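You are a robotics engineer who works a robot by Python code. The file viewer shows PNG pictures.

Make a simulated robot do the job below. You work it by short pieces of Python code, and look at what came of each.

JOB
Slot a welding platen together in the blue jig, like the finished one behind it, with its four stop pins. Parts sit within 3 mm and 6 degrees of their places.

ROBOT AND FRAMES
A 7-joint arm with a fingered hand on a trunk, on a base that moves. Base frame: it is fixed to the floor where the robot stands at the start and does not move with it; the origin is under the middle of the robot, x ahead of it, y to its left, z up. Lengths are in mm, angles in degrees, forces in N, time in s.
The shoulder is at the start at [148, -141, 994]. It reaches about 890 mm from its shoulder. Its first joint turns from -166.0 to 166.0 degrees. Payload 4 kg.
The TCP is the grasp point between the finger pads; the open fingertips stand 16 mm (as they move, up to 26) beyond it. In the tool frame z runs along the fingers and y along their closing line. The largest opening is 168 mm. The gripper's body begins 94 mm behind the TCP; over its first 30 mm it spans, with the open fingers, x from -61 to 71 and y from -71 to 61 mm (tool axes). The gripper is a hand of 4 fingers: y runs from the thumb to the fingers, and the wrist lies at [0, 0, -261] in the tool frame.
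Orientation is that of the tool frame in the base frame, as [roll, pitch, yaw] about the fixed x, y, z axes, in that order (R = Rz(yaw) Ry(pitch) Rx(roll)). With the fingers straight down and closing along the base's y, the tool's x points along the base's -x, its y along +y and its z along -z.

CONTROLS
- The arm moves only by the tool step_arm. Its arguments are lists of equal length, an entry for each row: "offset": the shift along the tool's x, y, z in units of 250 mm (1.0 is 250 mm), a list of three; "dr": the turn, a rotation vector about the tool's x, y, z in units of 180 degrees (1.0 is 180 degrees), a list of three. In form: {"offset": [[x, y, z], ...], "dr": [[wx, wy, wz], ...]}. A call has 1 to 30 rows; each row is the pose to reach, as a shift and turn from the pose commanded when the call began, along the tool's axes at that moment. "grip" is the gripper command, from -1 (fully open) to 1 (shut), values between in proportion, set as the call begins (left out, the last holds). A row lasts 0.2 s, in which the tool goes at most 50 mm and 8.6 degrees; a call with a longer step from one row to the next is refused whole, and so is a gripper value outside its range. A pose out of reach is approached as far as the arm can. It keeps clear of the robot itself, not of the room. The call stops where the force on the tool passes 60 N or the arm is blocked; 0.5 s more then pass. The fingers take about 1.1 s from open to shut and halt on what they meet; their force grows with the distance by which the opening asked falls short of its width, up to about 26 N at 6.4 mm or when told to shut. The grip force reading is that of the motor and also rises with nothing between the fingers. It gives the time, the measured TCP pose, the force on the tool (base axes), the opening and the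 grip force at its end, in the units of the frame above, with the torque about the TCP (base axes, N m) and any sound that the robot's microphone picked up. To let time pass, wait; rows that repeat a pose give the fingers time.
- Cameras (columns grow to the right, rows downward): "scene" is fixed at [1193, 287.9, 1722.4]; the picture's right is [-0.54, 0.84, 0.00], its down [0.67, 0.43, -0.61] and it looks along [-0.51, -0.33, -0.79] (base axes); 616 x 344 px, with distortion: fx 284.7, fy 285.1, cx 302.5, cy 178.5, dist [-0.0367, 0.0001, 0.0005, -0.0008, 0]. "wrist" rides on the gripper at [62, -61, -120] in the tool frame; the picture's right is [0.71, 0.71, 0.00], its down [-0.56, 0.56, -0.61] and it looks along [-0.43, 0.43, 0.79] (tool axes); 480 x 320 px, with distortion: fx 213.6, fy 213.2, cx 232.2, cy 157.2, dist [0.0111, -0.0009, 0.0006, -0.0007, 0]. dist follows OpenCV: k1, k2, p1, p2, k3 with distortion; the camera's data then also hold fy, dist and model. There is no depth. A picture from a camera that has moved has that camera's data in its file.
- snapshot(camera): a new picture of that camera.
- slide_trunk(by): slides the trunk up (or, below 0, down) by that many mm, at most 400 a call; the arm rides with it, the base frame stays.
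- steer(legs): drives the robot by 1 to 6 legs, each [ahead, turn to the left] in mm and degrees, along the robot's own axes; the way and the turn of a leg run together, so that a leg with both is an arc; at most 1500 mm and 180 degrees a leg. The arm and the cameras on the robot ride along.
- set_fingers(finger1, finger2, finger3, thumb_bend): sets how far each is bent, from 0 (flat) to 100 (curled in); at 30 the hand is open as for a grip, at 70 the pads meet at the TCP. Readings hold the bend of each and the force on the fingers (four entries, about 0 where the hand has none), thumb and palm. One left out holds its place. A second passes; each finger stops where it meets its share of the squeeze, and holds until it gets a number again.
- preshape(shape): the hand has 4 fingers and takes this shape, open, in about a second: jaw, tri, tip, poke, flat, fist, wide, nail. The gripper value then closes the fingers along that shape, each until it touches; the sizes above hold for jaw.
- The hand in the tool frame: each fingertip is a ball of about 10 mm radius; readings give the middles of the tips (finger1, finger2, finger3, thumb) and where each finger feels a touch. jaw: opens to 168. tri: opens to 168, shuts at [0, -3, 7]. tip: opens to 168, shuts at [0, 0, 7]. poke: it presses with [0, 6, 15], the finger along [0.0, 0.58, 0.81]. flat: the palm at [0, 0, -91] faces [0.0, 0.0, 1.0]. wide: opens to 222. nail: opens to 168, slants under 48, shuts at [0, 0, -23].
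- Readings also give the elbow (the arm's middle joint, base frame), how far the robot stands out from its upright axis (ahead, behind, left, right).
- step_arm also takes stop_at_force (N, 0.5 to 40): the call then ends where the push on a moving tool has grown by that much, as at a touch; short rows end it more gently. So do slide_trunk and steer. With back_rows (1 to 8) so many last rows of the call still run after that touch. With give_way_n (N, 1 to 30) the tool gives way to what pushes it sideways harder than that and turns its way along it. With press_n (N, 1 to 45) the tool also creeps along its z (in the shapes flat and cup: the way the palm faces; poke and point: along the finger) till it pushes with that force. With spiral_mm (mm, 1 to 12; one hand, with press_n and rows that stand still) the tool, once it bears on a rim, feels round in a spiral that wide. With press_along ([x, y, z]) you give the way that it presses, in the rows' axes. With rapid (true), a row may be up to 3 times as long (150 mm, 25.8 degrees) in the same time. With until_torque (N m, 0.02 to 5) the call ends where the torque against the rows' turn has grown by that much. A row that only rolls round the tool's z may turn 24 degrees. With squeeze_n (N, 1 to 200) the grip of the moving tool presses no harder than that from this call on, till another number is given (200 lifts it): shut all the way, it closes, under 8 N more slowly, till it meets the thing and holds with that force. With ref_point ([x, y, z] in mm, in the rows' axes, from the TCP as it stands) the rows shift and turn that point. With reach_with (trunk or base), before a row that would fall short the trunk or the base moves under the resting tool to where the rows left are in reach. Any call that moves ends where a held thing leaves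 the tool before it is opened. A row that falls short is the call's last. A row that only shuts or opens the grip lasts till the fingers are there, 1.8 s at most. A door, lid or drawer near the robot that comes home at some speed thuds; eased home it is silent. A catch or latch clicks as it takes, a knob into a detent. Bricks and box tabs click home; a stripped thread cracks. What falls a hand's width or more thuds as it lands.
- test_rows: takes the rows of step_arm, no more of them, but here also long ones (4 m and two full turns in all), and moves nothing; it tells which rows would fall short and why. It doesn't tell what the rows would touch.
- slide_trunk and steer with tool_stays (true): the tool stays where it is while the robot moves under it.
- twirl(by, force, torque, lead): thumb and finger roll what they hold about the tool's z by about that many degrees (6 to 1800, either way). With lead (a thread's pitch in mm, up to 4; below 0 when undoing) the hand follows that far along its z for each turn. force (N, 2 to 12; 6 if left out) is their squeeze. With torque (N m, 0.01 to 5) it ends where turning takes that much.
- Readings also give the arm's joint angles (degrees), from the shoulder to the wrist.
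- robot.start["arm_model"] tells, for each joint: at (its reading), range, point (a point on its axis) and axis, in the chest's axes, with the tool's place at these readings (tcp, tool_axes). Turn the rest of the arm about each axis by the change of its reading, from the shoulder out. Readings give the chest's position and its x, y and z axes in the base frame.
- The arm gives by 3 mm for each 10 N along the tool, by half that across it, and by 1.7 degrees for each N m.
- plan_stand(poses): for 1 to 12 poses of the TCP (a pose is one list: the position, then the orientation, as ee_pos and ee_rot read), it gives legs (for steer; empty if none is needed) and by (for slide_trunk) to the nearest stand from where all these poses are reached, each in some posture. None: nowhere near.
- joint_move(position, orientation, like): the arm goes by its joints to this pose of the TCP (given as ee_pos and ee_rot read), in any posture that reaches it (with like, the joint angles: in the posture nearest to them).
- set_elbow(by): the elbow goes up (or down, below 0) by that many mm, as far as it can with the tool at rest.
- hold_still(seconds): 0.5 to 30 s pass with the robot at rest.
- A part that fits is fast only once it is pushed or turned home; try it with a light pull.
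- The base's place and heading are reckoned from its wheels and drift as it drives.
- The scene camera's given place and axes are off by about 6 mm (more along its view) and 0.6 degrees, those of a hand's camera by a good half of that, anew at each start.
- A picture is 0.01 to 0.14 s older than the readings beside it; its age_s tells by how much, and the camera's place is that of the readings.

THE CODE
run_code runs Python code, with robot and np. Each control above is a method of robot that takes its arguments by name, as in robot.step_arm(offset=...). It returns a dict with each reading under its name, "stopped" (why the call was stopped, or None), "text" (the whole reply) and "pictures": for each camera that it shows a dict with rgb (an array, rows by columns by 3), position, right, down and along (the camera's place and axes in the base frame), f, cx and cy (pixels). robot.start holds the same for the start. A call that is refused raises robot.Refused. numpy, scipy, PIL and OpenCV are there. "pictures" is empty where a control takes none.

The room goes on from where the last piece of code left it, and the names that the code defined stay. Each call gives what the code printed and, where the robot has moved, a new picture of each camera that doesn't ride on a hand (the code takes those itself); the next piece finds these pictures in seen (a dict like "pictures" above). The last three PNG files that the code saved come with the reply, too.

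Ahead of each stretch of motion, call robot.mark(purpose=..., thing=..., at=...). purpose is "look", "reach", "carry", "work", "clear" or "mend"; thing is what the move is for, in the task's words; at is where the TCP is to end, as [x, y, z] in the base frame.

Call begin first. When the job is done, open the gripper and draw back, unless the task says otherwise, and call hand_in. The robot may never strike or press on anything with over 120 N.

Request:
begin()

```text
The code runs in /workdir/runs/start0.
t: 0.0
ee_pos: [362.4, -245.0, 1116.9]
ee_rot: [180.0, 0.0, 180.0]
contact_force: [-0.2, 0.4, -0.3]
wrist_torque: [-0.03, 0.0, 0.0]
grip_width: 167.9
gripper_force: 0.0
shape: jaw
bend: [30.0, 30.0, 30.0, 30.0]
finger forces: [0.0, 0.0, 0.0, 0.0, 0.0, 0.1]
fingertips: [[93.7, 0.3, 7.0], [0.3, 92.9, 7.3], [-92.9, -0.3, 6.5], [0.4, -92.5, 8.1]]
joint angles: [58.0, -32.0, -18.2, 106.5, -0.4, 91.8, -115.7]
elbow: [104.8, -119.2, 1333.4]
trunk travel left (down, up): [-557.0, 33.0]
robot x, y, heading: [0.0, -0.3, -0.0]
stands out: [466.0, 255.0, 267.0, 350.0]
chest position: [0.4, 1.3, 1073.5]
chest axes: [[1.0, 0.0, 0.0], [0.0, 1.0, 0.0], [0.0, 0.0, 1.0]]
at 0 s; pictures: scene
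```

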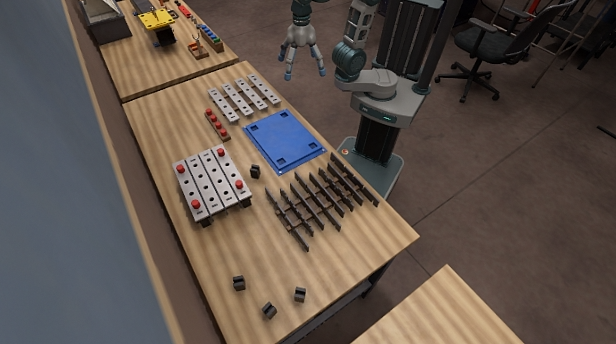

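```python
import cv2, numpy as np, os
from PIL import Image
print(robot.start.keys())
print(robot.start['arm_model'])
s=robot.snapshot(camera='scene')
p=s['pictures']['scene']
print({k:v for k,v in p.items() if k!='rgb'})
S0=p
im=Image.fromarray(p['rgb'])
im.crop((150,50,420,335)).resize((270*5,285*5),Image.BICUBIC).save('a.png')
w=robot.snapshot(camera='wrist')['pictures']['wrist']
W0=w
print({k:v for k,v in w.items() if k!='rgb'})
Image.fromarray(w['rgb']).resize((1440,960),Image.BICUBIC).save('b.png')
```

```text
dict_keys(['stopped', 'text', 't', 'ee_pos', 'ee_rot', 'contact_force', 'wrist_torque', 'grip_width', 'gripper_force', 'shape', 'bend', 'finger forces', 'fingertips', 'joint angles', 'elbow', 'trunk travel left (down, up)', 'robot x, y, heading', 'stands out', 'chest position', 'chest axes', 'pictures', 'arm_model'])
{'at': [58.03, -31.97, -18.25, 106.46, -0.39, 91.79, -115.67], 'range': [[-164.0, 164.0], [-135.0, 135.0], [-84.0, 118.0], [2.0, 147.0], [-84.0, 84.0], [-115.0, 115.0], [-172.0, 172.0]], 'point': [[60.0, 0.0, -159.7], [147.9, -140.8, -79.7], [147.9, -140.8, 0.1], [104.8, -119.7, 260.4], [293.7, -212.1, 302.9], [361.2, -244.5, 305.3], [361.2, -244.5, 235.3]], 'axis': [[0.0, 0.0, -1.0], [0.0, 0.0, -1.0], [0.4393, 0.8983, 0.0], [0.4393, 0.8983, 0.0], [0.028, -0.0137, -0.9995], [0.4332, 0.9013, -0.0002], [0.0, -0.0003, -1.0]], 'slides': [False, False, False, False, False, False, False], 'tcp': [361.2, -244.6, 44.5], 'tool_axes': [[-1.0, 0.0, 0.0], [0.0, 1.0, -0.0003], [0.0, -0.0003, -1.0]]}
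{'position': array([1193. ,  287.9, 1722.4]), 'right': array([-0.5427,  0.8399,  0.    ]), 'down': array([ 0.6675,  0.4313, -0.607 ]), 'along': array([-0.5098, -0.3294, -0.7947]), 'f': 284.7, 'cx': 302.5, 'cy': 178.5, 'fy': 285.1, 'dist': array([-0.0367,  0.0001,  0.0005, -0.0008,  0.    ]), 'model': 'radial', 'age_s': 0.085}
{'position': array([ 298.7, -305.5, 1237.3]), 'right': array([-7.073e-01,  7.069e-01,  1.000e-04]), 'down': array([0.5582, 0.5584, 0.6136]), 'along': array([ 0.4337,  0.4341, -0.7896]), 'f': 213.6, 'cx': 232.2, 'cy': 157.2, 'fy': 213.2, 'dist': array([ 0.0111, -0.0009,  0.0006, -0.0007,  0.    ]), 'model': 'radial', 'age_s': 0.032}
at 0 s; pictures: a.png, b.png
```

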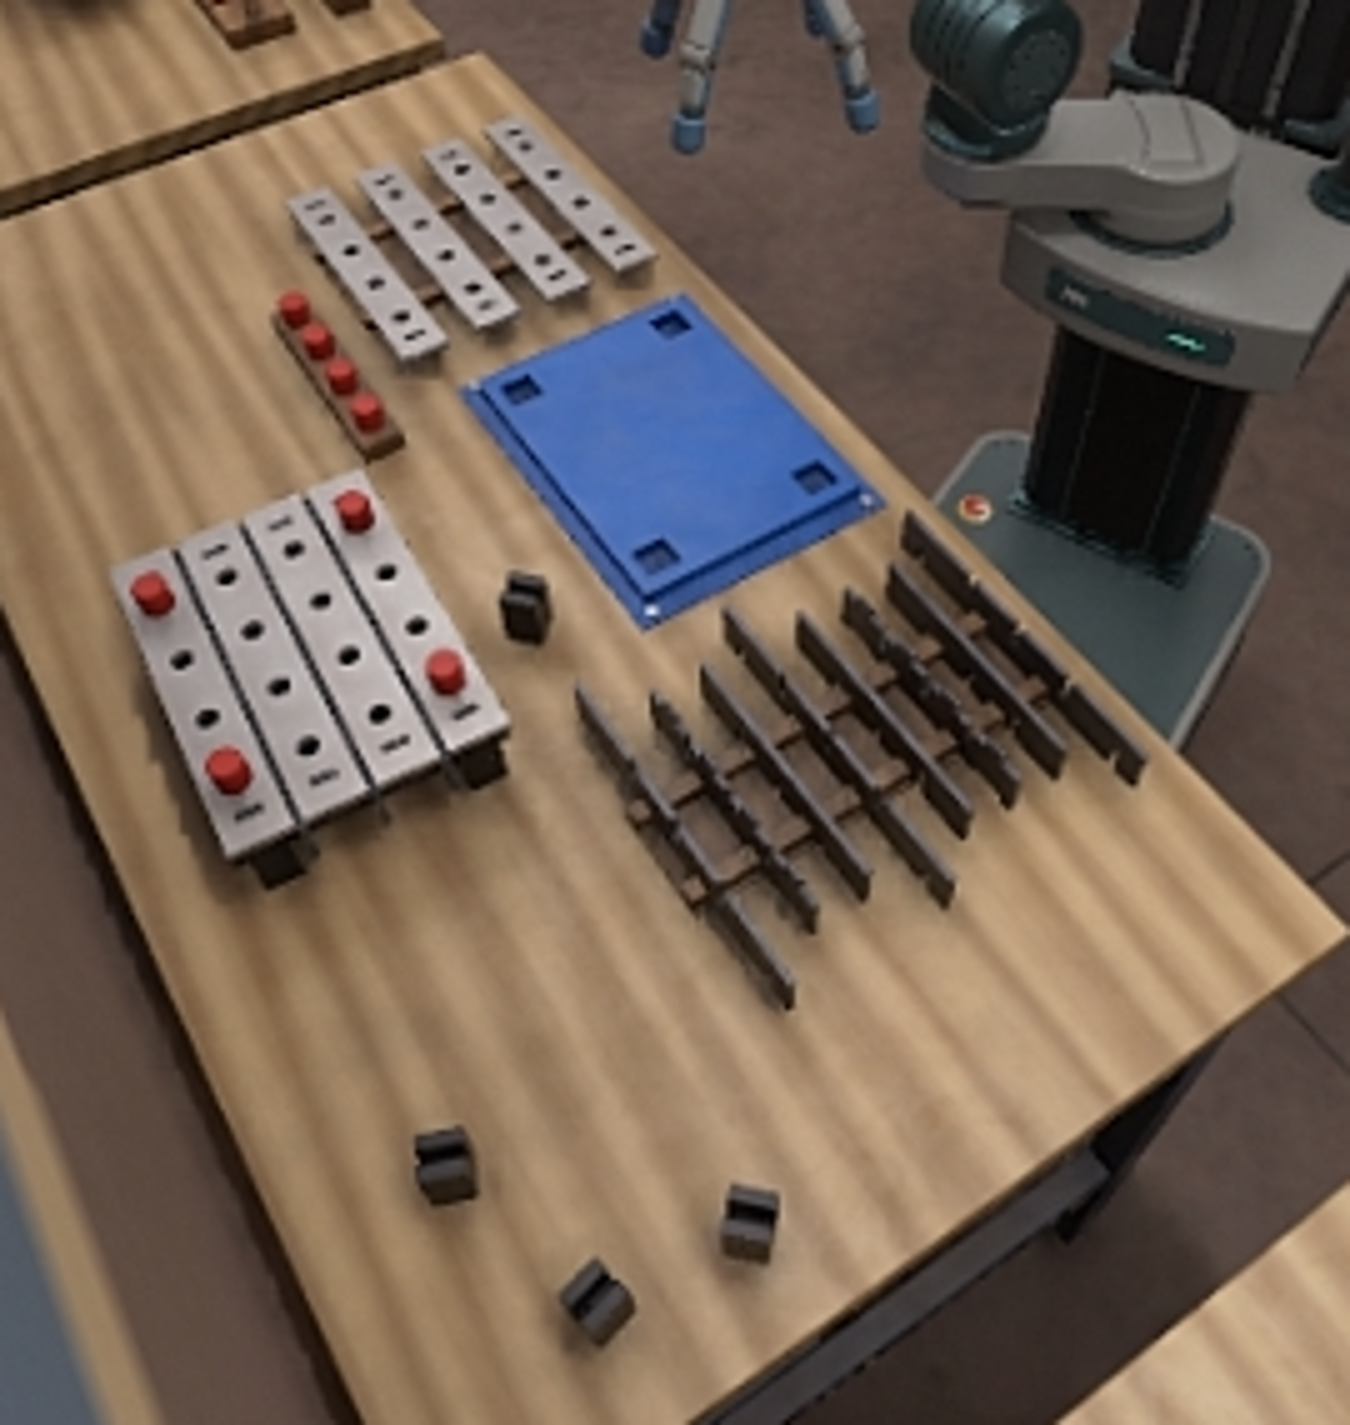

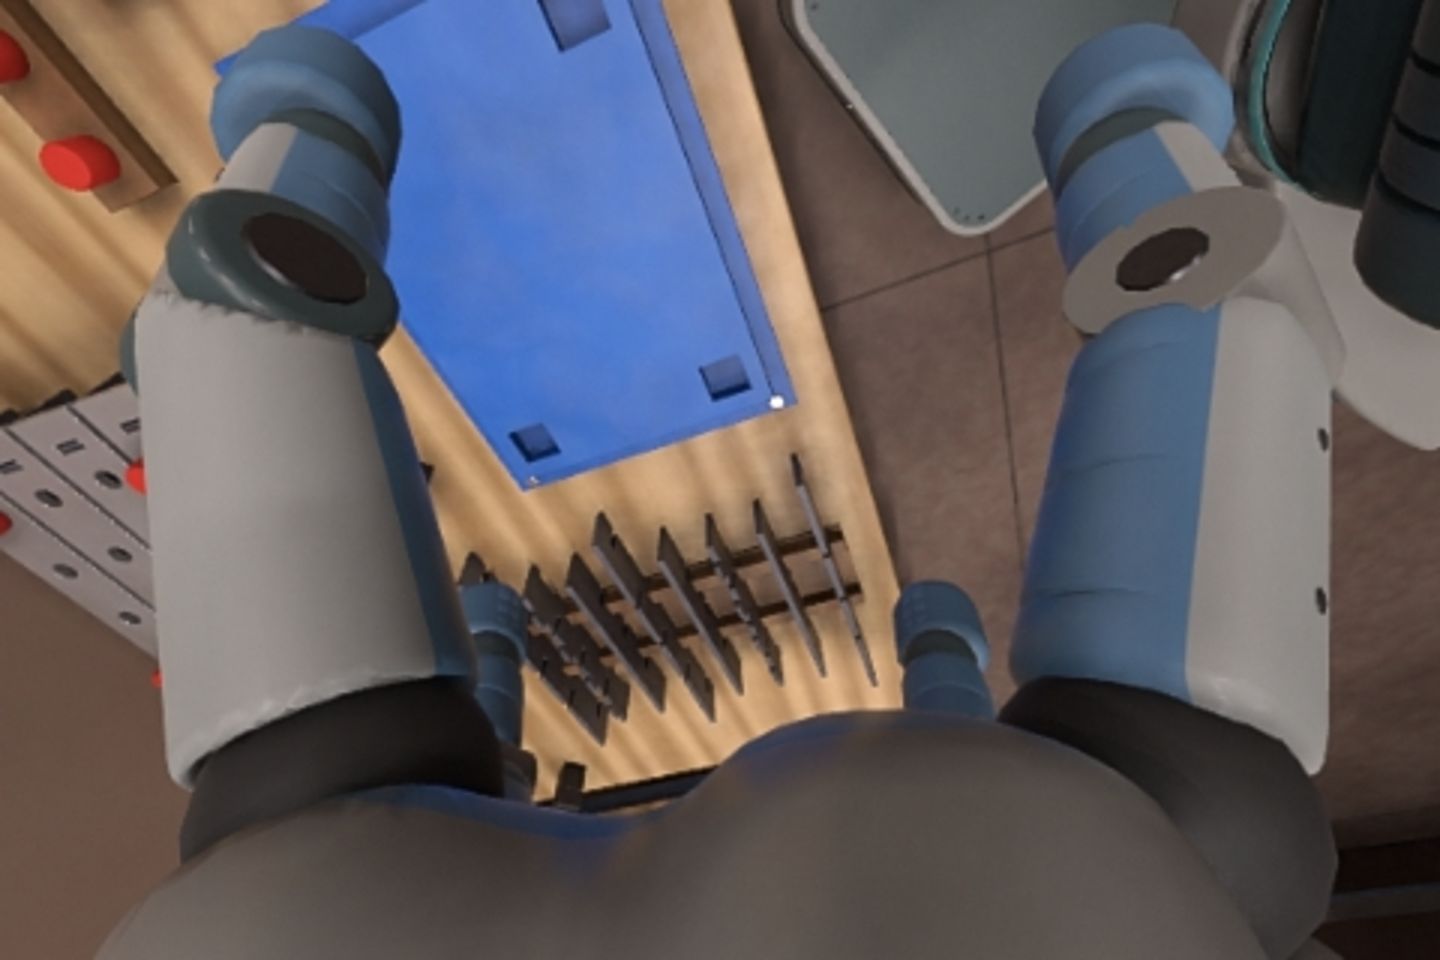

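```python
from scipy.spatial.transform import Rotation as Rot
from scipy.optimize import least_squares
def snap(cam,n=6):
    ps=[robot.snapshot(camera=cam)['pictures'][cam] for _ in range(n)]
    p=dict(ps[-1]); p['rgb']=np.mean([q['rgb'].astype(float) for q in ps],0); return p
def KD(p): return np.array([[p['f'],0,p['cx']],[0,p['fy'],p['cy']],[0,0,1.]]),np.array(p['dist'],float)
def RC(p):
    M=np.array([p['right'],p['down'],p['along']],float); U,_,V=np.linalg.svd(M); return U@V
def ray(p,uv):
    K,D=KD(p); n=cv2.undistortPoints(np.array(uv,float).reshape(-1,1,2),K,D).reshape(-1,2)
    d=np.c_[n,np.ones(len(n))]@RC(p); return d/np.linalg.norm(d,axis=1)[:,None]
def onz(p,uv,z):
    d=ray(p,uv); o=np.array(p['position']); return o+d*((z-o[2])/d[:,2])[:,None]
def proj(p,X):
    X=np.array(X,float).reshape(-1,3); c=(X-p['position'])@RC(p).T
    x=c[:,0]/c[:,2]; y=c[:,1]/c[:,2]; k1,k2,p1,p2,k3=p['dist']; r=x*x+y*y
    g=1+k1*r+k2*r*r+k3*r**3
    return np.c_[p['f']*(x*g+2*p1*x*y+p2*(r+2*x*x))+p['cx'],p['fy']*(y*g+p1*(r+2*y*y)+2*p2*x*y)+p['cy']]
def tri(obs):
    A=np.zeros((3,3));b=np.zeros(3)
    for p,uv in obs:
        d=ray(p,uv)[0];M=np.eye(3)-np.outer(d,d);A+=M;b+=M@p['position']
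    X=np.linalg.solve(A,b)
    return X,[np.round(proj(p,X)[0]-uv,1) for p,uv in obs]
def crop(p,box,k,name,gam=1.0,grid=10,pts=None,lines=None):
    x0,y0,x1,y1=box
    a=np.clip(p['rgb']/255.,0,1)**gam*255
    M=np.array([[k,0,-x0*k],[0,k,-y0*k]],float)
    b=cv2.warpAffine(a.astype(np.float32),M,(int((x1-x0)*k),int((y1-y0)*k)),flags=cv2.INTER_CUBIC)
    b=np.ascontiguousarray(np.clip(b,0,255).astype(np.uint8))
    if grid:
        for x in range(int(np.ceil(x0/grid))*grid,int(x1),grid):
            X=int((x-x0)*k);cv2.line(b,(X,0),(X,8),(255,255,0),1);cv2.putText(b,str(x),(X-10,20),0,0.4,(255,255,0),1)
        for y in range(int(np.ceil(y0/grid))*grid,int(y1),grid):
            Y=int((y-y0)*k);cv2.line(b,(0,Y),(8,Y),(255,255,0),1);cv2.putText(b,str(y),(10,Y+4),0,0.4,(255,255,0),1)
    if pts is not None:
        for q in proj(p,pts): cv2.circle(b,(int((q[0]-x0)*k*16),int((q[1]-y0)*k*16)),40,(0,255,0),-1,cv2.LINE_AA,4)
    if lines is not None:
        for L in lines:
            L=np.array(L,float); 
            Q=np.vstack([np.linspace(L[i],L[i+1],6) for i in range(len(L)-1)])
            q=(proj(p,Q)-[x0,y0])*k
            if np.abs(q).max()<1e5: cv2.polylines(b,[(q*16).astype(np.int32)],False,(0,255,0),1,cv2.LINE_AA,4)
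    if name: Image.fromarray(b).save(name)
    return b
S0=snap('scene',16);W0=snap('wrist',12)
crop(S0,(255,140,390,260),10,'a.png',gam=0.7)
crop(S0,(165,135,275,235),12,'b.png',gam=0.7)
crop(W0,(140,110,310,280),8,'c.png',gam=0.7)
# pocket centres
for a,b in [((312.3,145.2),(241.3,125.5)),((280.7,160.6),(177.8,147)),((283.5,114.2),(191,4))]:
    print(tri([(S0,a),(W0,b)]))
for a,b in [((322.9,149.3),(258.5,133.6)),((279.8,171.6),(177.3,160))]:
    print(tri([(S0,a),(W0,b)]))
```

```text
(array([ 447.36155066, -137.11513392,  837.35082248]), [array([ 1.3, -0.2]), array([-2.6, -0.5])])
(array([ 591.45075773, -199.36442229,  834.71703114]), [array([1.7, 0.2]), array([-3.1, -0.4])])
(array([ 357.88717823, -345.92813533,  846.94624912]), [array([2.1, 0.3]), array([-6.7, -2. ])])
(array([436.81329503, -91.0317421 , 829.31606228]), [array([ 1.1, -0.2]), array([-2.1, -0.4])])
(array([ 633.22625262, -174.01927727,  823.24889124]), [array([1.9, 0.2]), array([-3.2, -0.3])])
at 0 s; pictures: a.png, b.png, c.png
```

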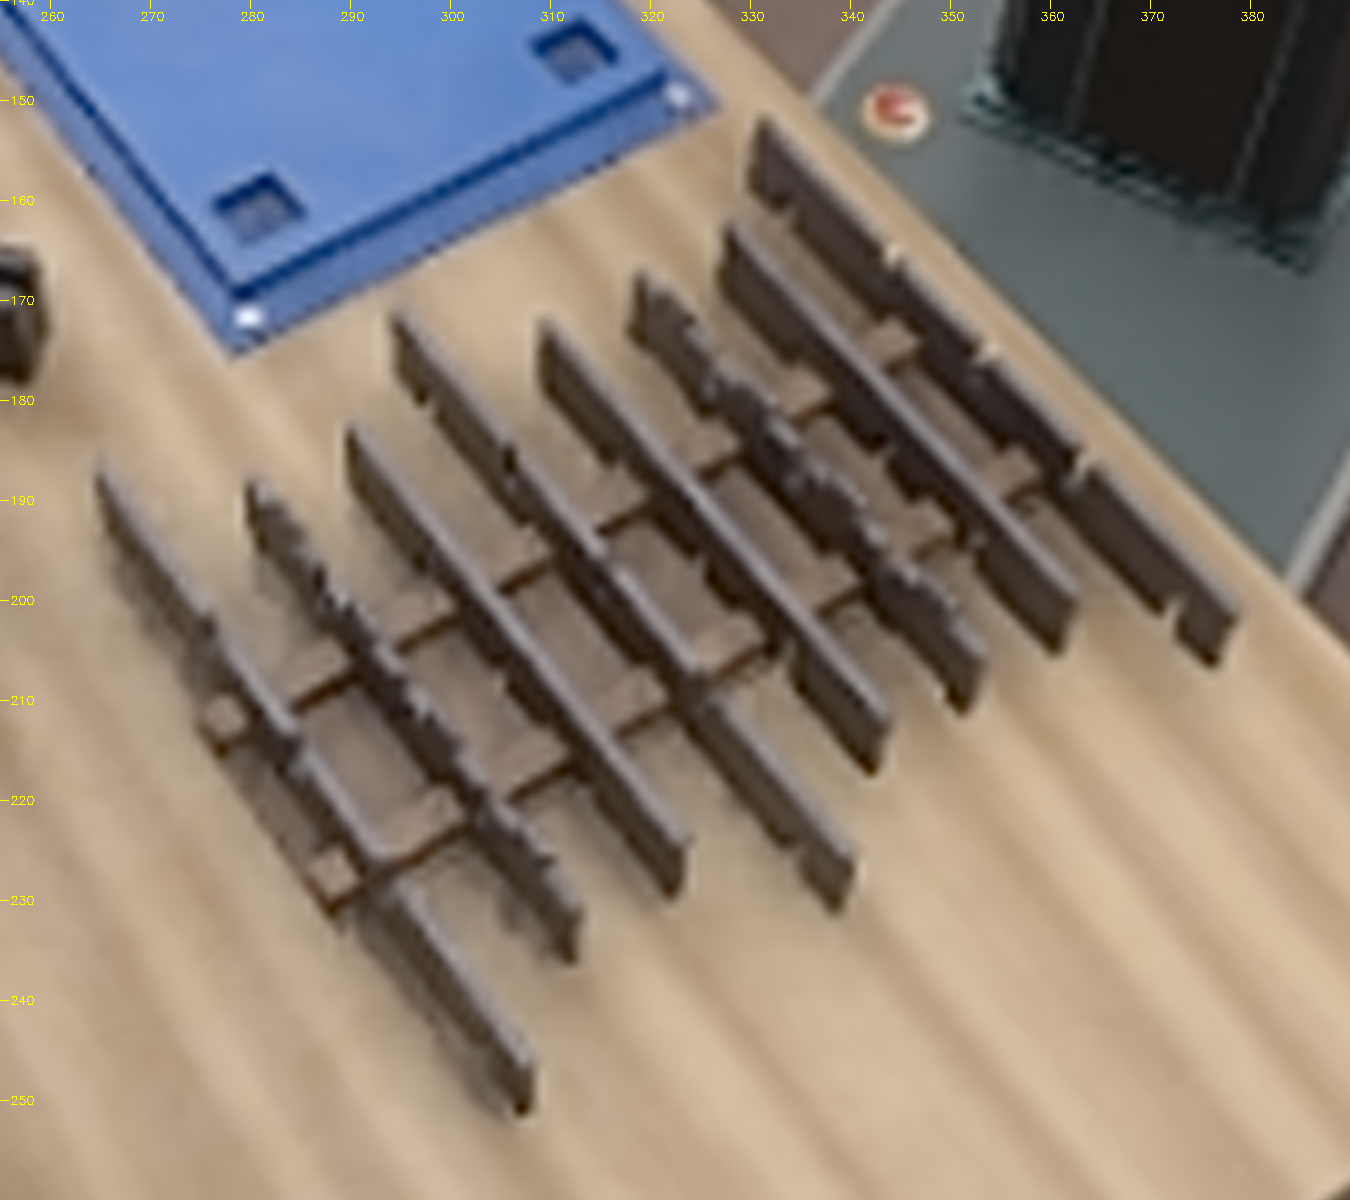

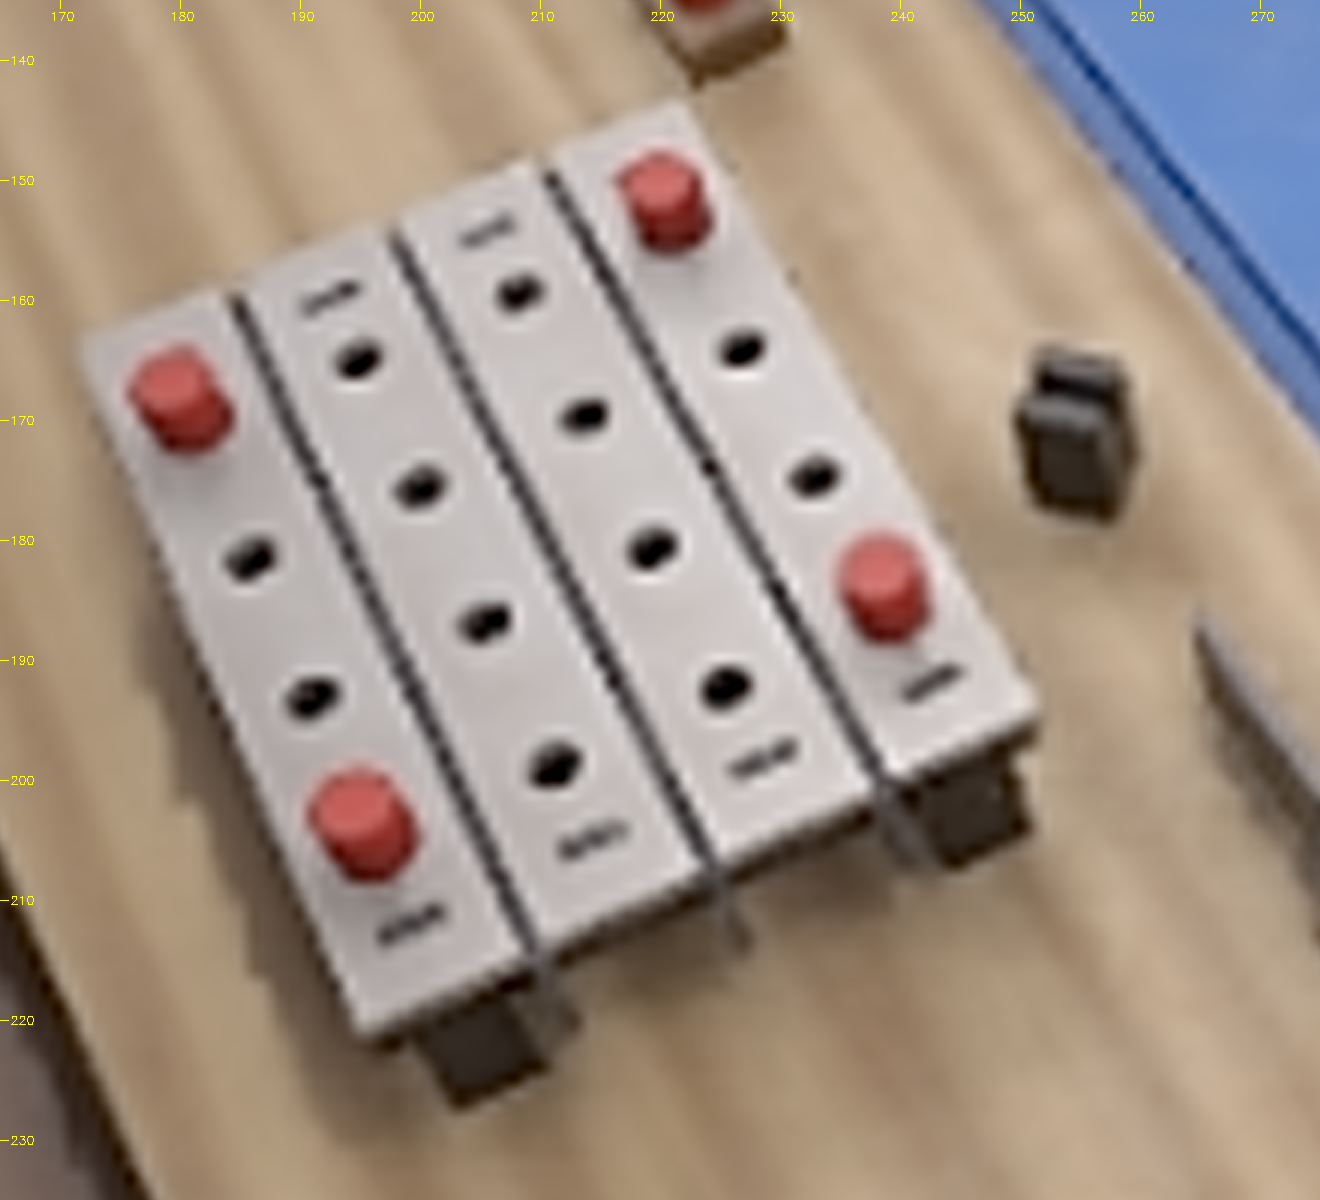

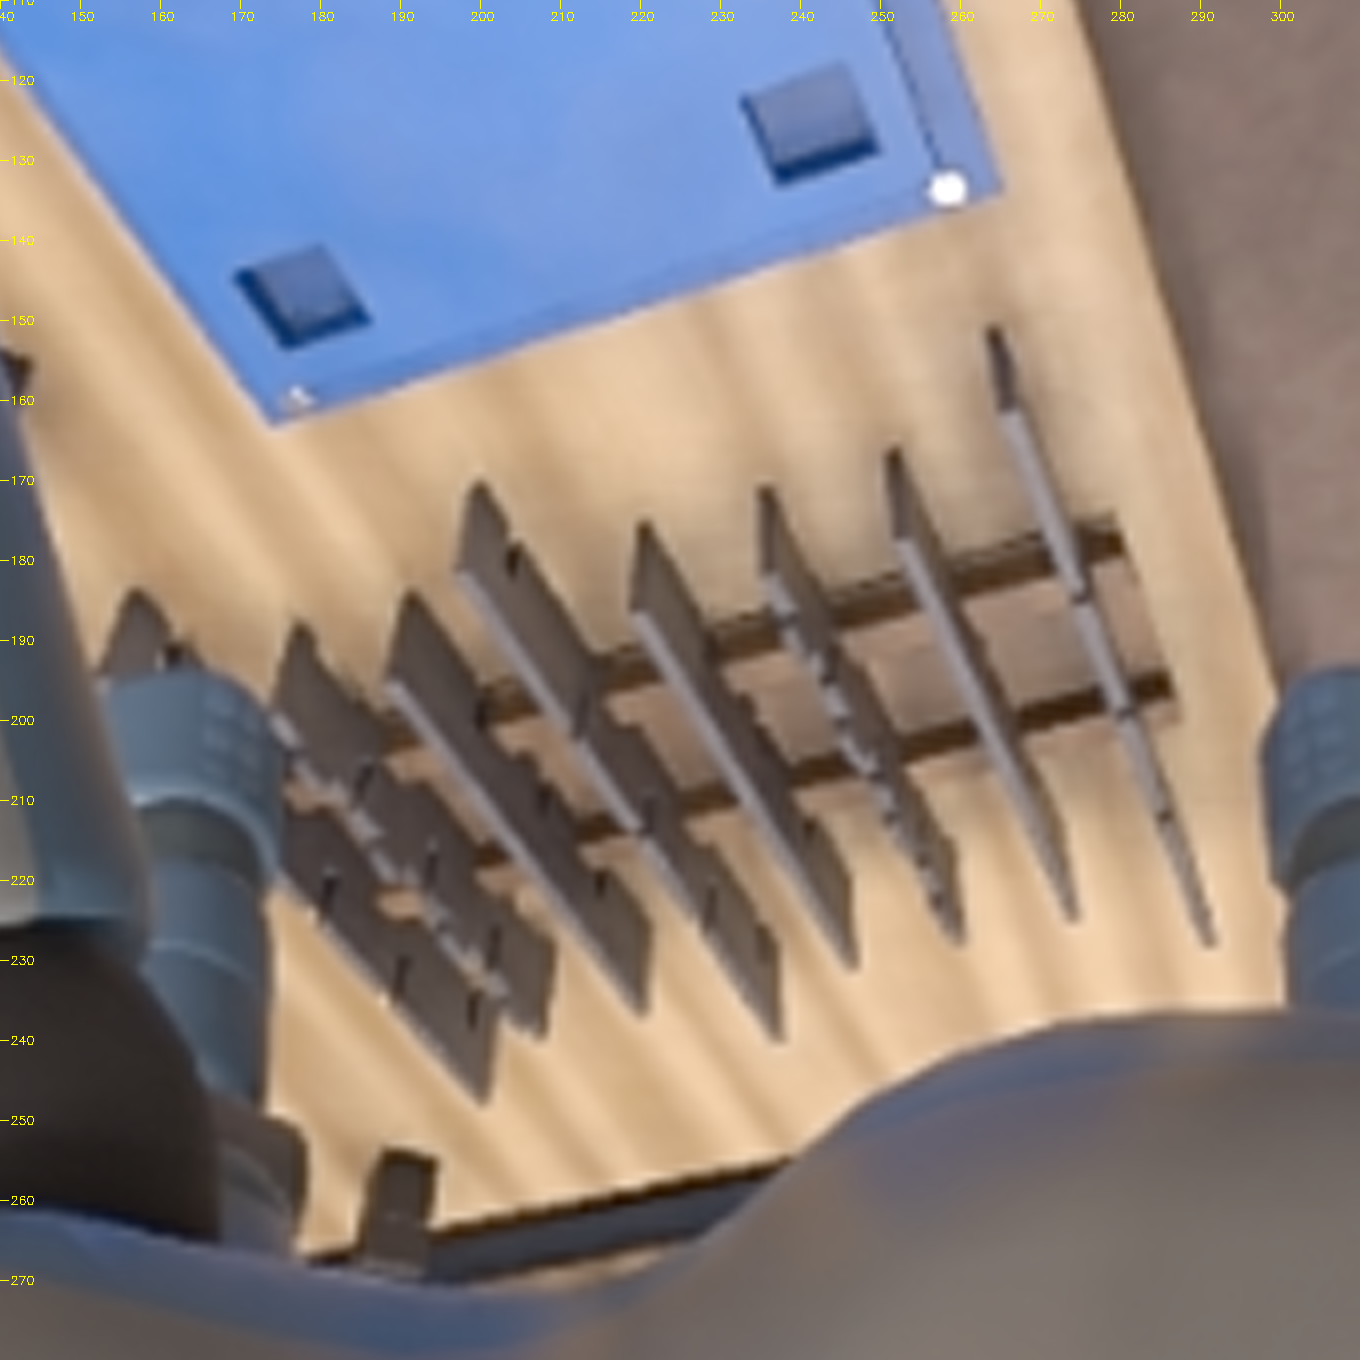

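```python
def ortho(p,z,c,ang,size,res,name=None,gam=0.8,grid=50):
    # picture: up = frame x (u), left = frame y (v); c centre in base, ang heading
    a=np.radians(ang);eu=np.array([np.cos(a),np.sin(a),0]);ev=np.array([-np.sin(a),np.cos(a),0])
    H=int(size[0]*res);W=int(size[1]*res)
    u=(H/2-np.arange(H))/res;v=(W/2-np.arange(W))/res
    X=np.array([c[0],c[1],z])+u[:,None,None]*eu+v[None,:,None]*ev
    q=proj(p,X.reshape(-1,3)).reshape(H,W,2).astype(np.float32)
    b=cv2.remap((np.clip(p['rgb']/255.,0,1)**gam*255).astype(np.float32),q[...,0],q[...,1],cv2.INTER_CUBIC)
    b=np.ascontiguousarray(np.clip(b,0,255).astype(np.uint8))
    if grid:
        for t in np.arange(-2000,2001,grid):
            Y=int(round(H/2-t*res));Xx=int(round(W/2-t*res))
            if 0<=Y<H: cv2.line(b,(0,Y),(10,Y),(255,255,0),1);cv2.putText(b,str(t),(12,Y+4),0,0.4,(255,255,0),1)
            if 0<=Xx<W: cv2.line(b,(Xx,0),(Xx,10),(255,255,0),1);cv2.putText(b,str(t),(Xx-10,22),0,0.4,(255,255,0),1)
    if name: Image.fromarray(b).save(name)
    return b
ortho(S0,835,(600,-200),-23,(900,1400),1.0,'a.png')
crop(S0,(200,65,335,180),10,'b.png',gam=0.8)
crop(S0,(225,268,315,325),14,'c.png',gam=0.6)
P=onz(S0,[(312.3,145.2),(280.7,160.6),(254.0,127.3),(283.8,114.2)],835);print(P)
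print([np.linalg.norm(P[i]-P[(i+1)%4]) for i in range(4)],[np.degrees(np.arctan2(*(P[(i+1)%4]-P[i])[[1,0]])) for i in range(4)])
```

```text
[[ 449.31916364 -142.321802    835.        ]
 [ 594.61437801 -205.69087505  835.        ]
 [ 497.3428841  -424.66487172  835.        ]
 [ 349.46258028 -362.84665315  835.        ]]
[np.float64(158.5128976951842), np.float64(239.60666674109294), np.float64(160.28124158988334), np.float64(242.07962990820533)] [np.float64(-23.56394752603178), np.float64(-113.95150153831143), np.float64(157.31367021048848), np.float64(65.6383504612941)]
at 0 s; pictures: a.png, b.png, c.png
```

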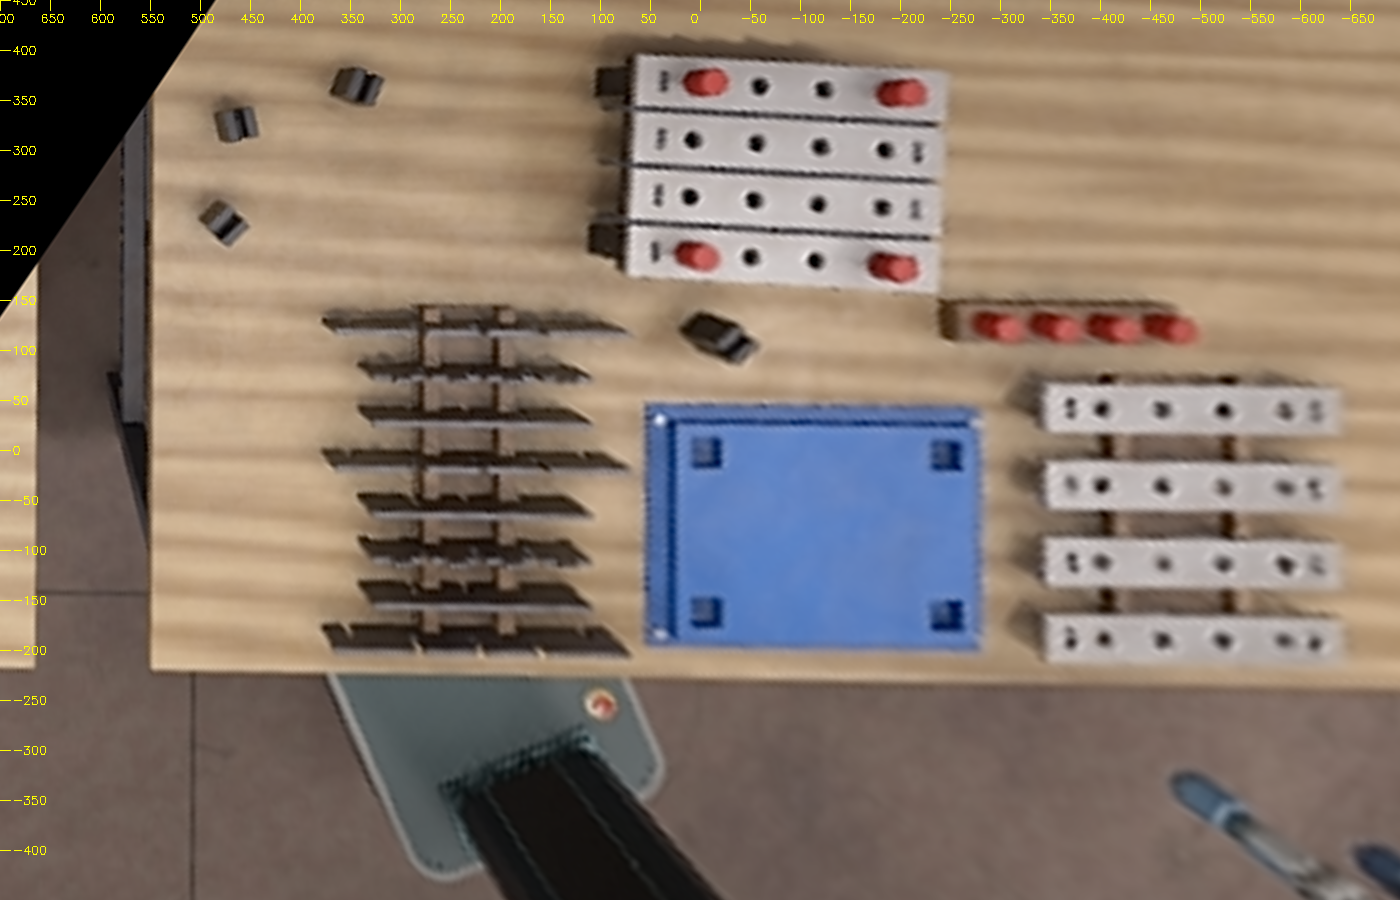

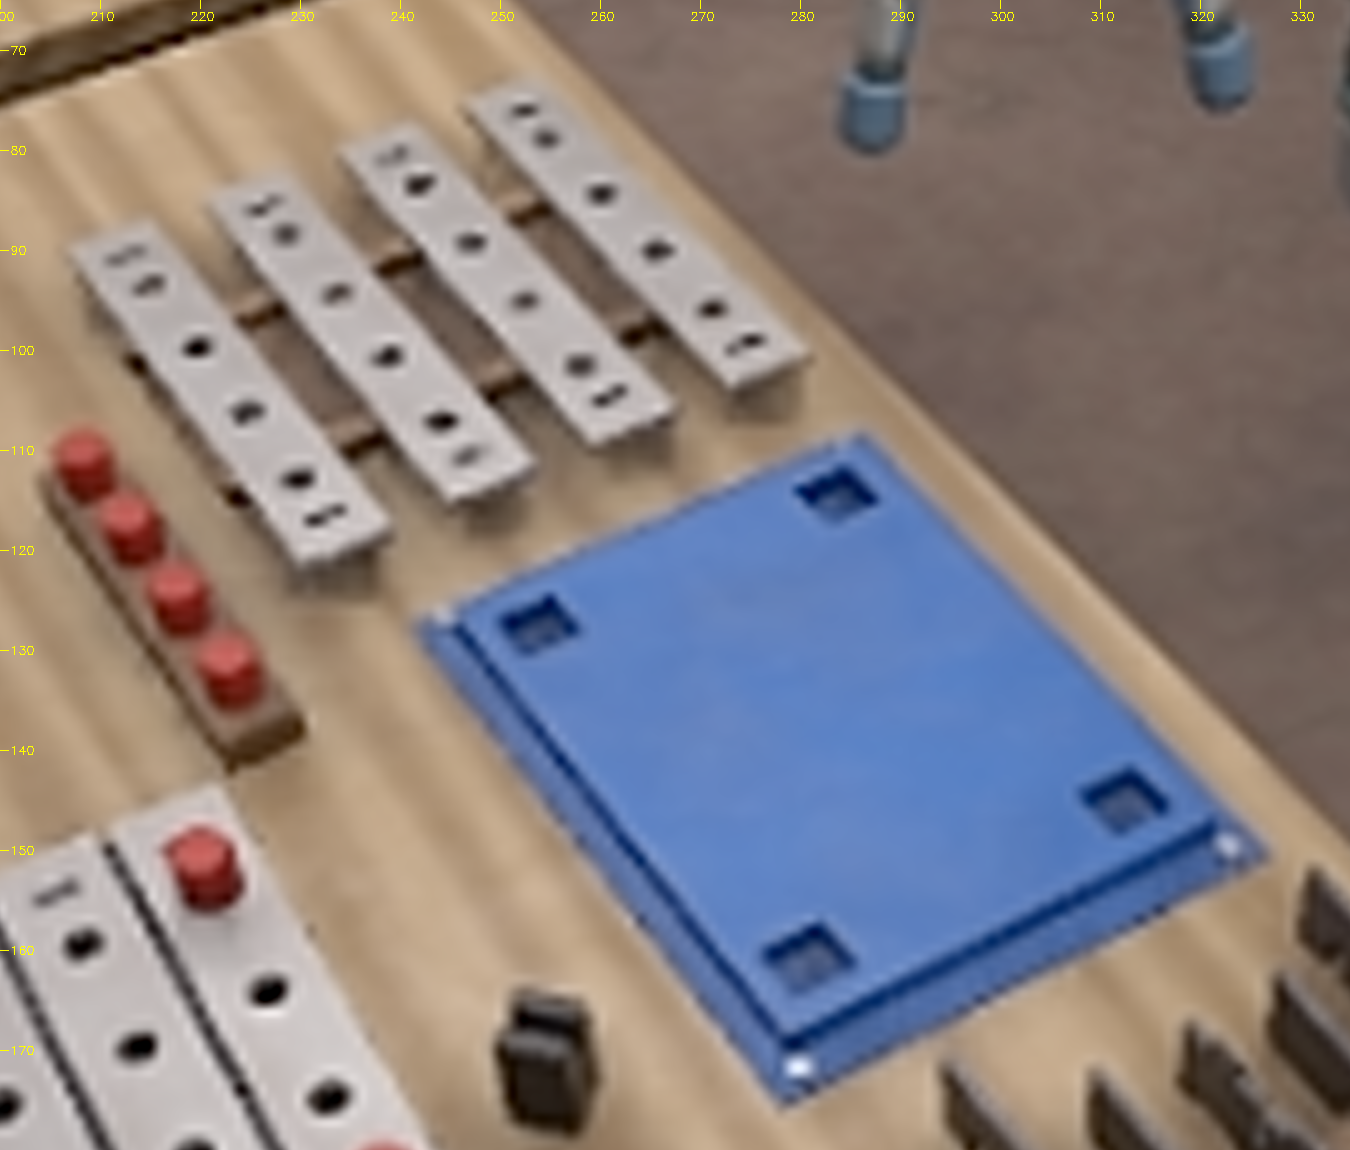

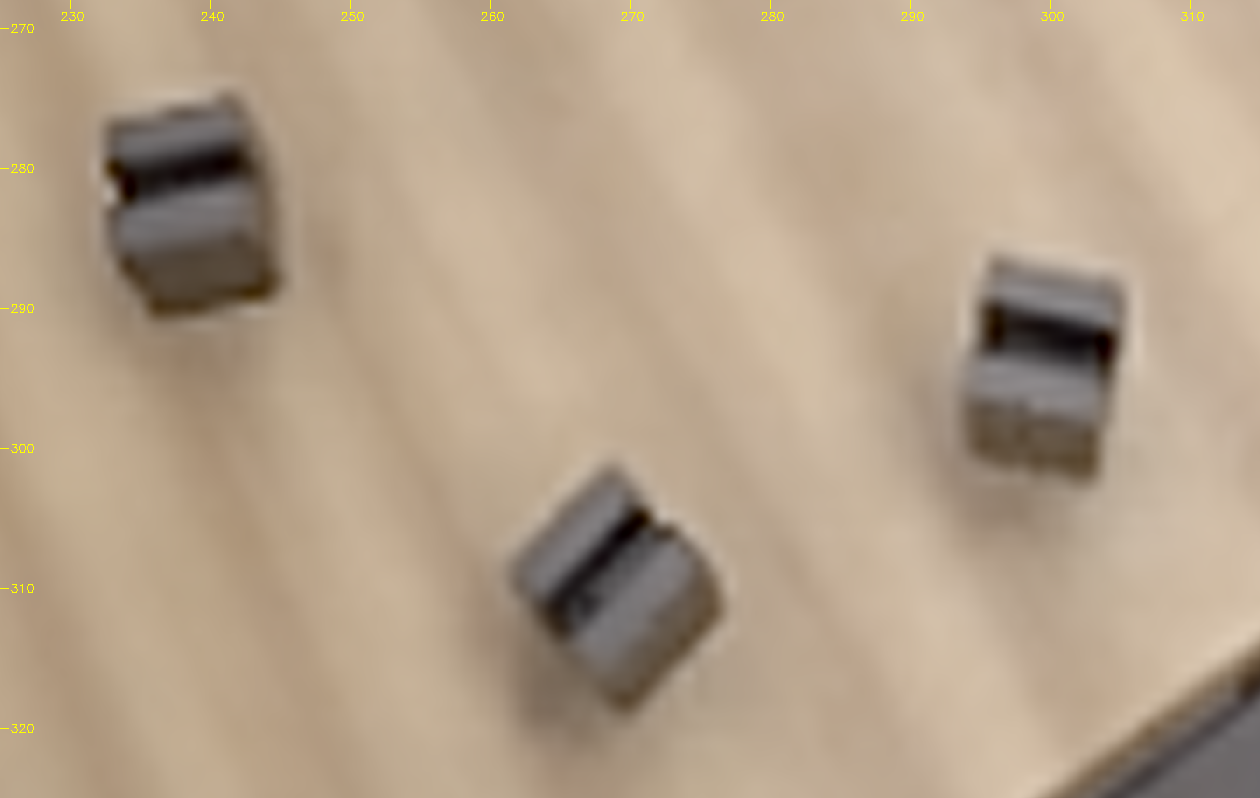

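```python
crop(S0,(300,0,616,344),4,'a.png',gam=0.6,grid=20)
crop(W0,(220,0,480,200),5,'b.png',gam=0.6,grid=20)
def Rdown(yaw): # tool fingers down; yaw: heading of tool -x in base
    return Rot.from_euler('xyz',[180,0,180+yaw],degrees=True).as_matrix()
def eul(R): return Rot.from_matrix(R).as_euler('xyz',degrees=True).tolist()
feet=onz(S0,[(254.4,167.6),(237.8,280.5),(299.8,292),(268.5,309)],870);print(feet)
for f in feet:
    r=robot.plan_stand(poses=[[f[0],f[1],860]+eul(Rdown(-23.6))]);print(r['text'] if isinstance(r,dict) else r)
r=robot.plan_stand(poses=[[f[0],f[1],860]+eul(Rdown(-23.6)) for f in feet]+[[349,-362,870]+eul(Rdown(-23.6)),[497,-424,870]+eul(Rdown(-23.6))]);print(r)
```

```text
[[ 702.85542677 -251.2135122   870.        ]
 [1070.45388129  -20.14227664  870.        ]
 [ 997.83776951  152.59785424  870.        ]
 [1084.50477177  104.31669948  870.        ]]
legs: [[75.0, 0.0]]
by: 0.0
legs: [[450.0, 0.0]]
by: -200.0
legs: [[0.0, 26.6], [335.4, 0.0], [0.0, 3.4]]
by: 0.0
legs: None
by: None
{'stopped': None, 'text': 'legs: None\nby: None', 'legs': None, 'by': None, 'pictures': {}}
at 0 s; pictures: scene, a.png, b.png
```

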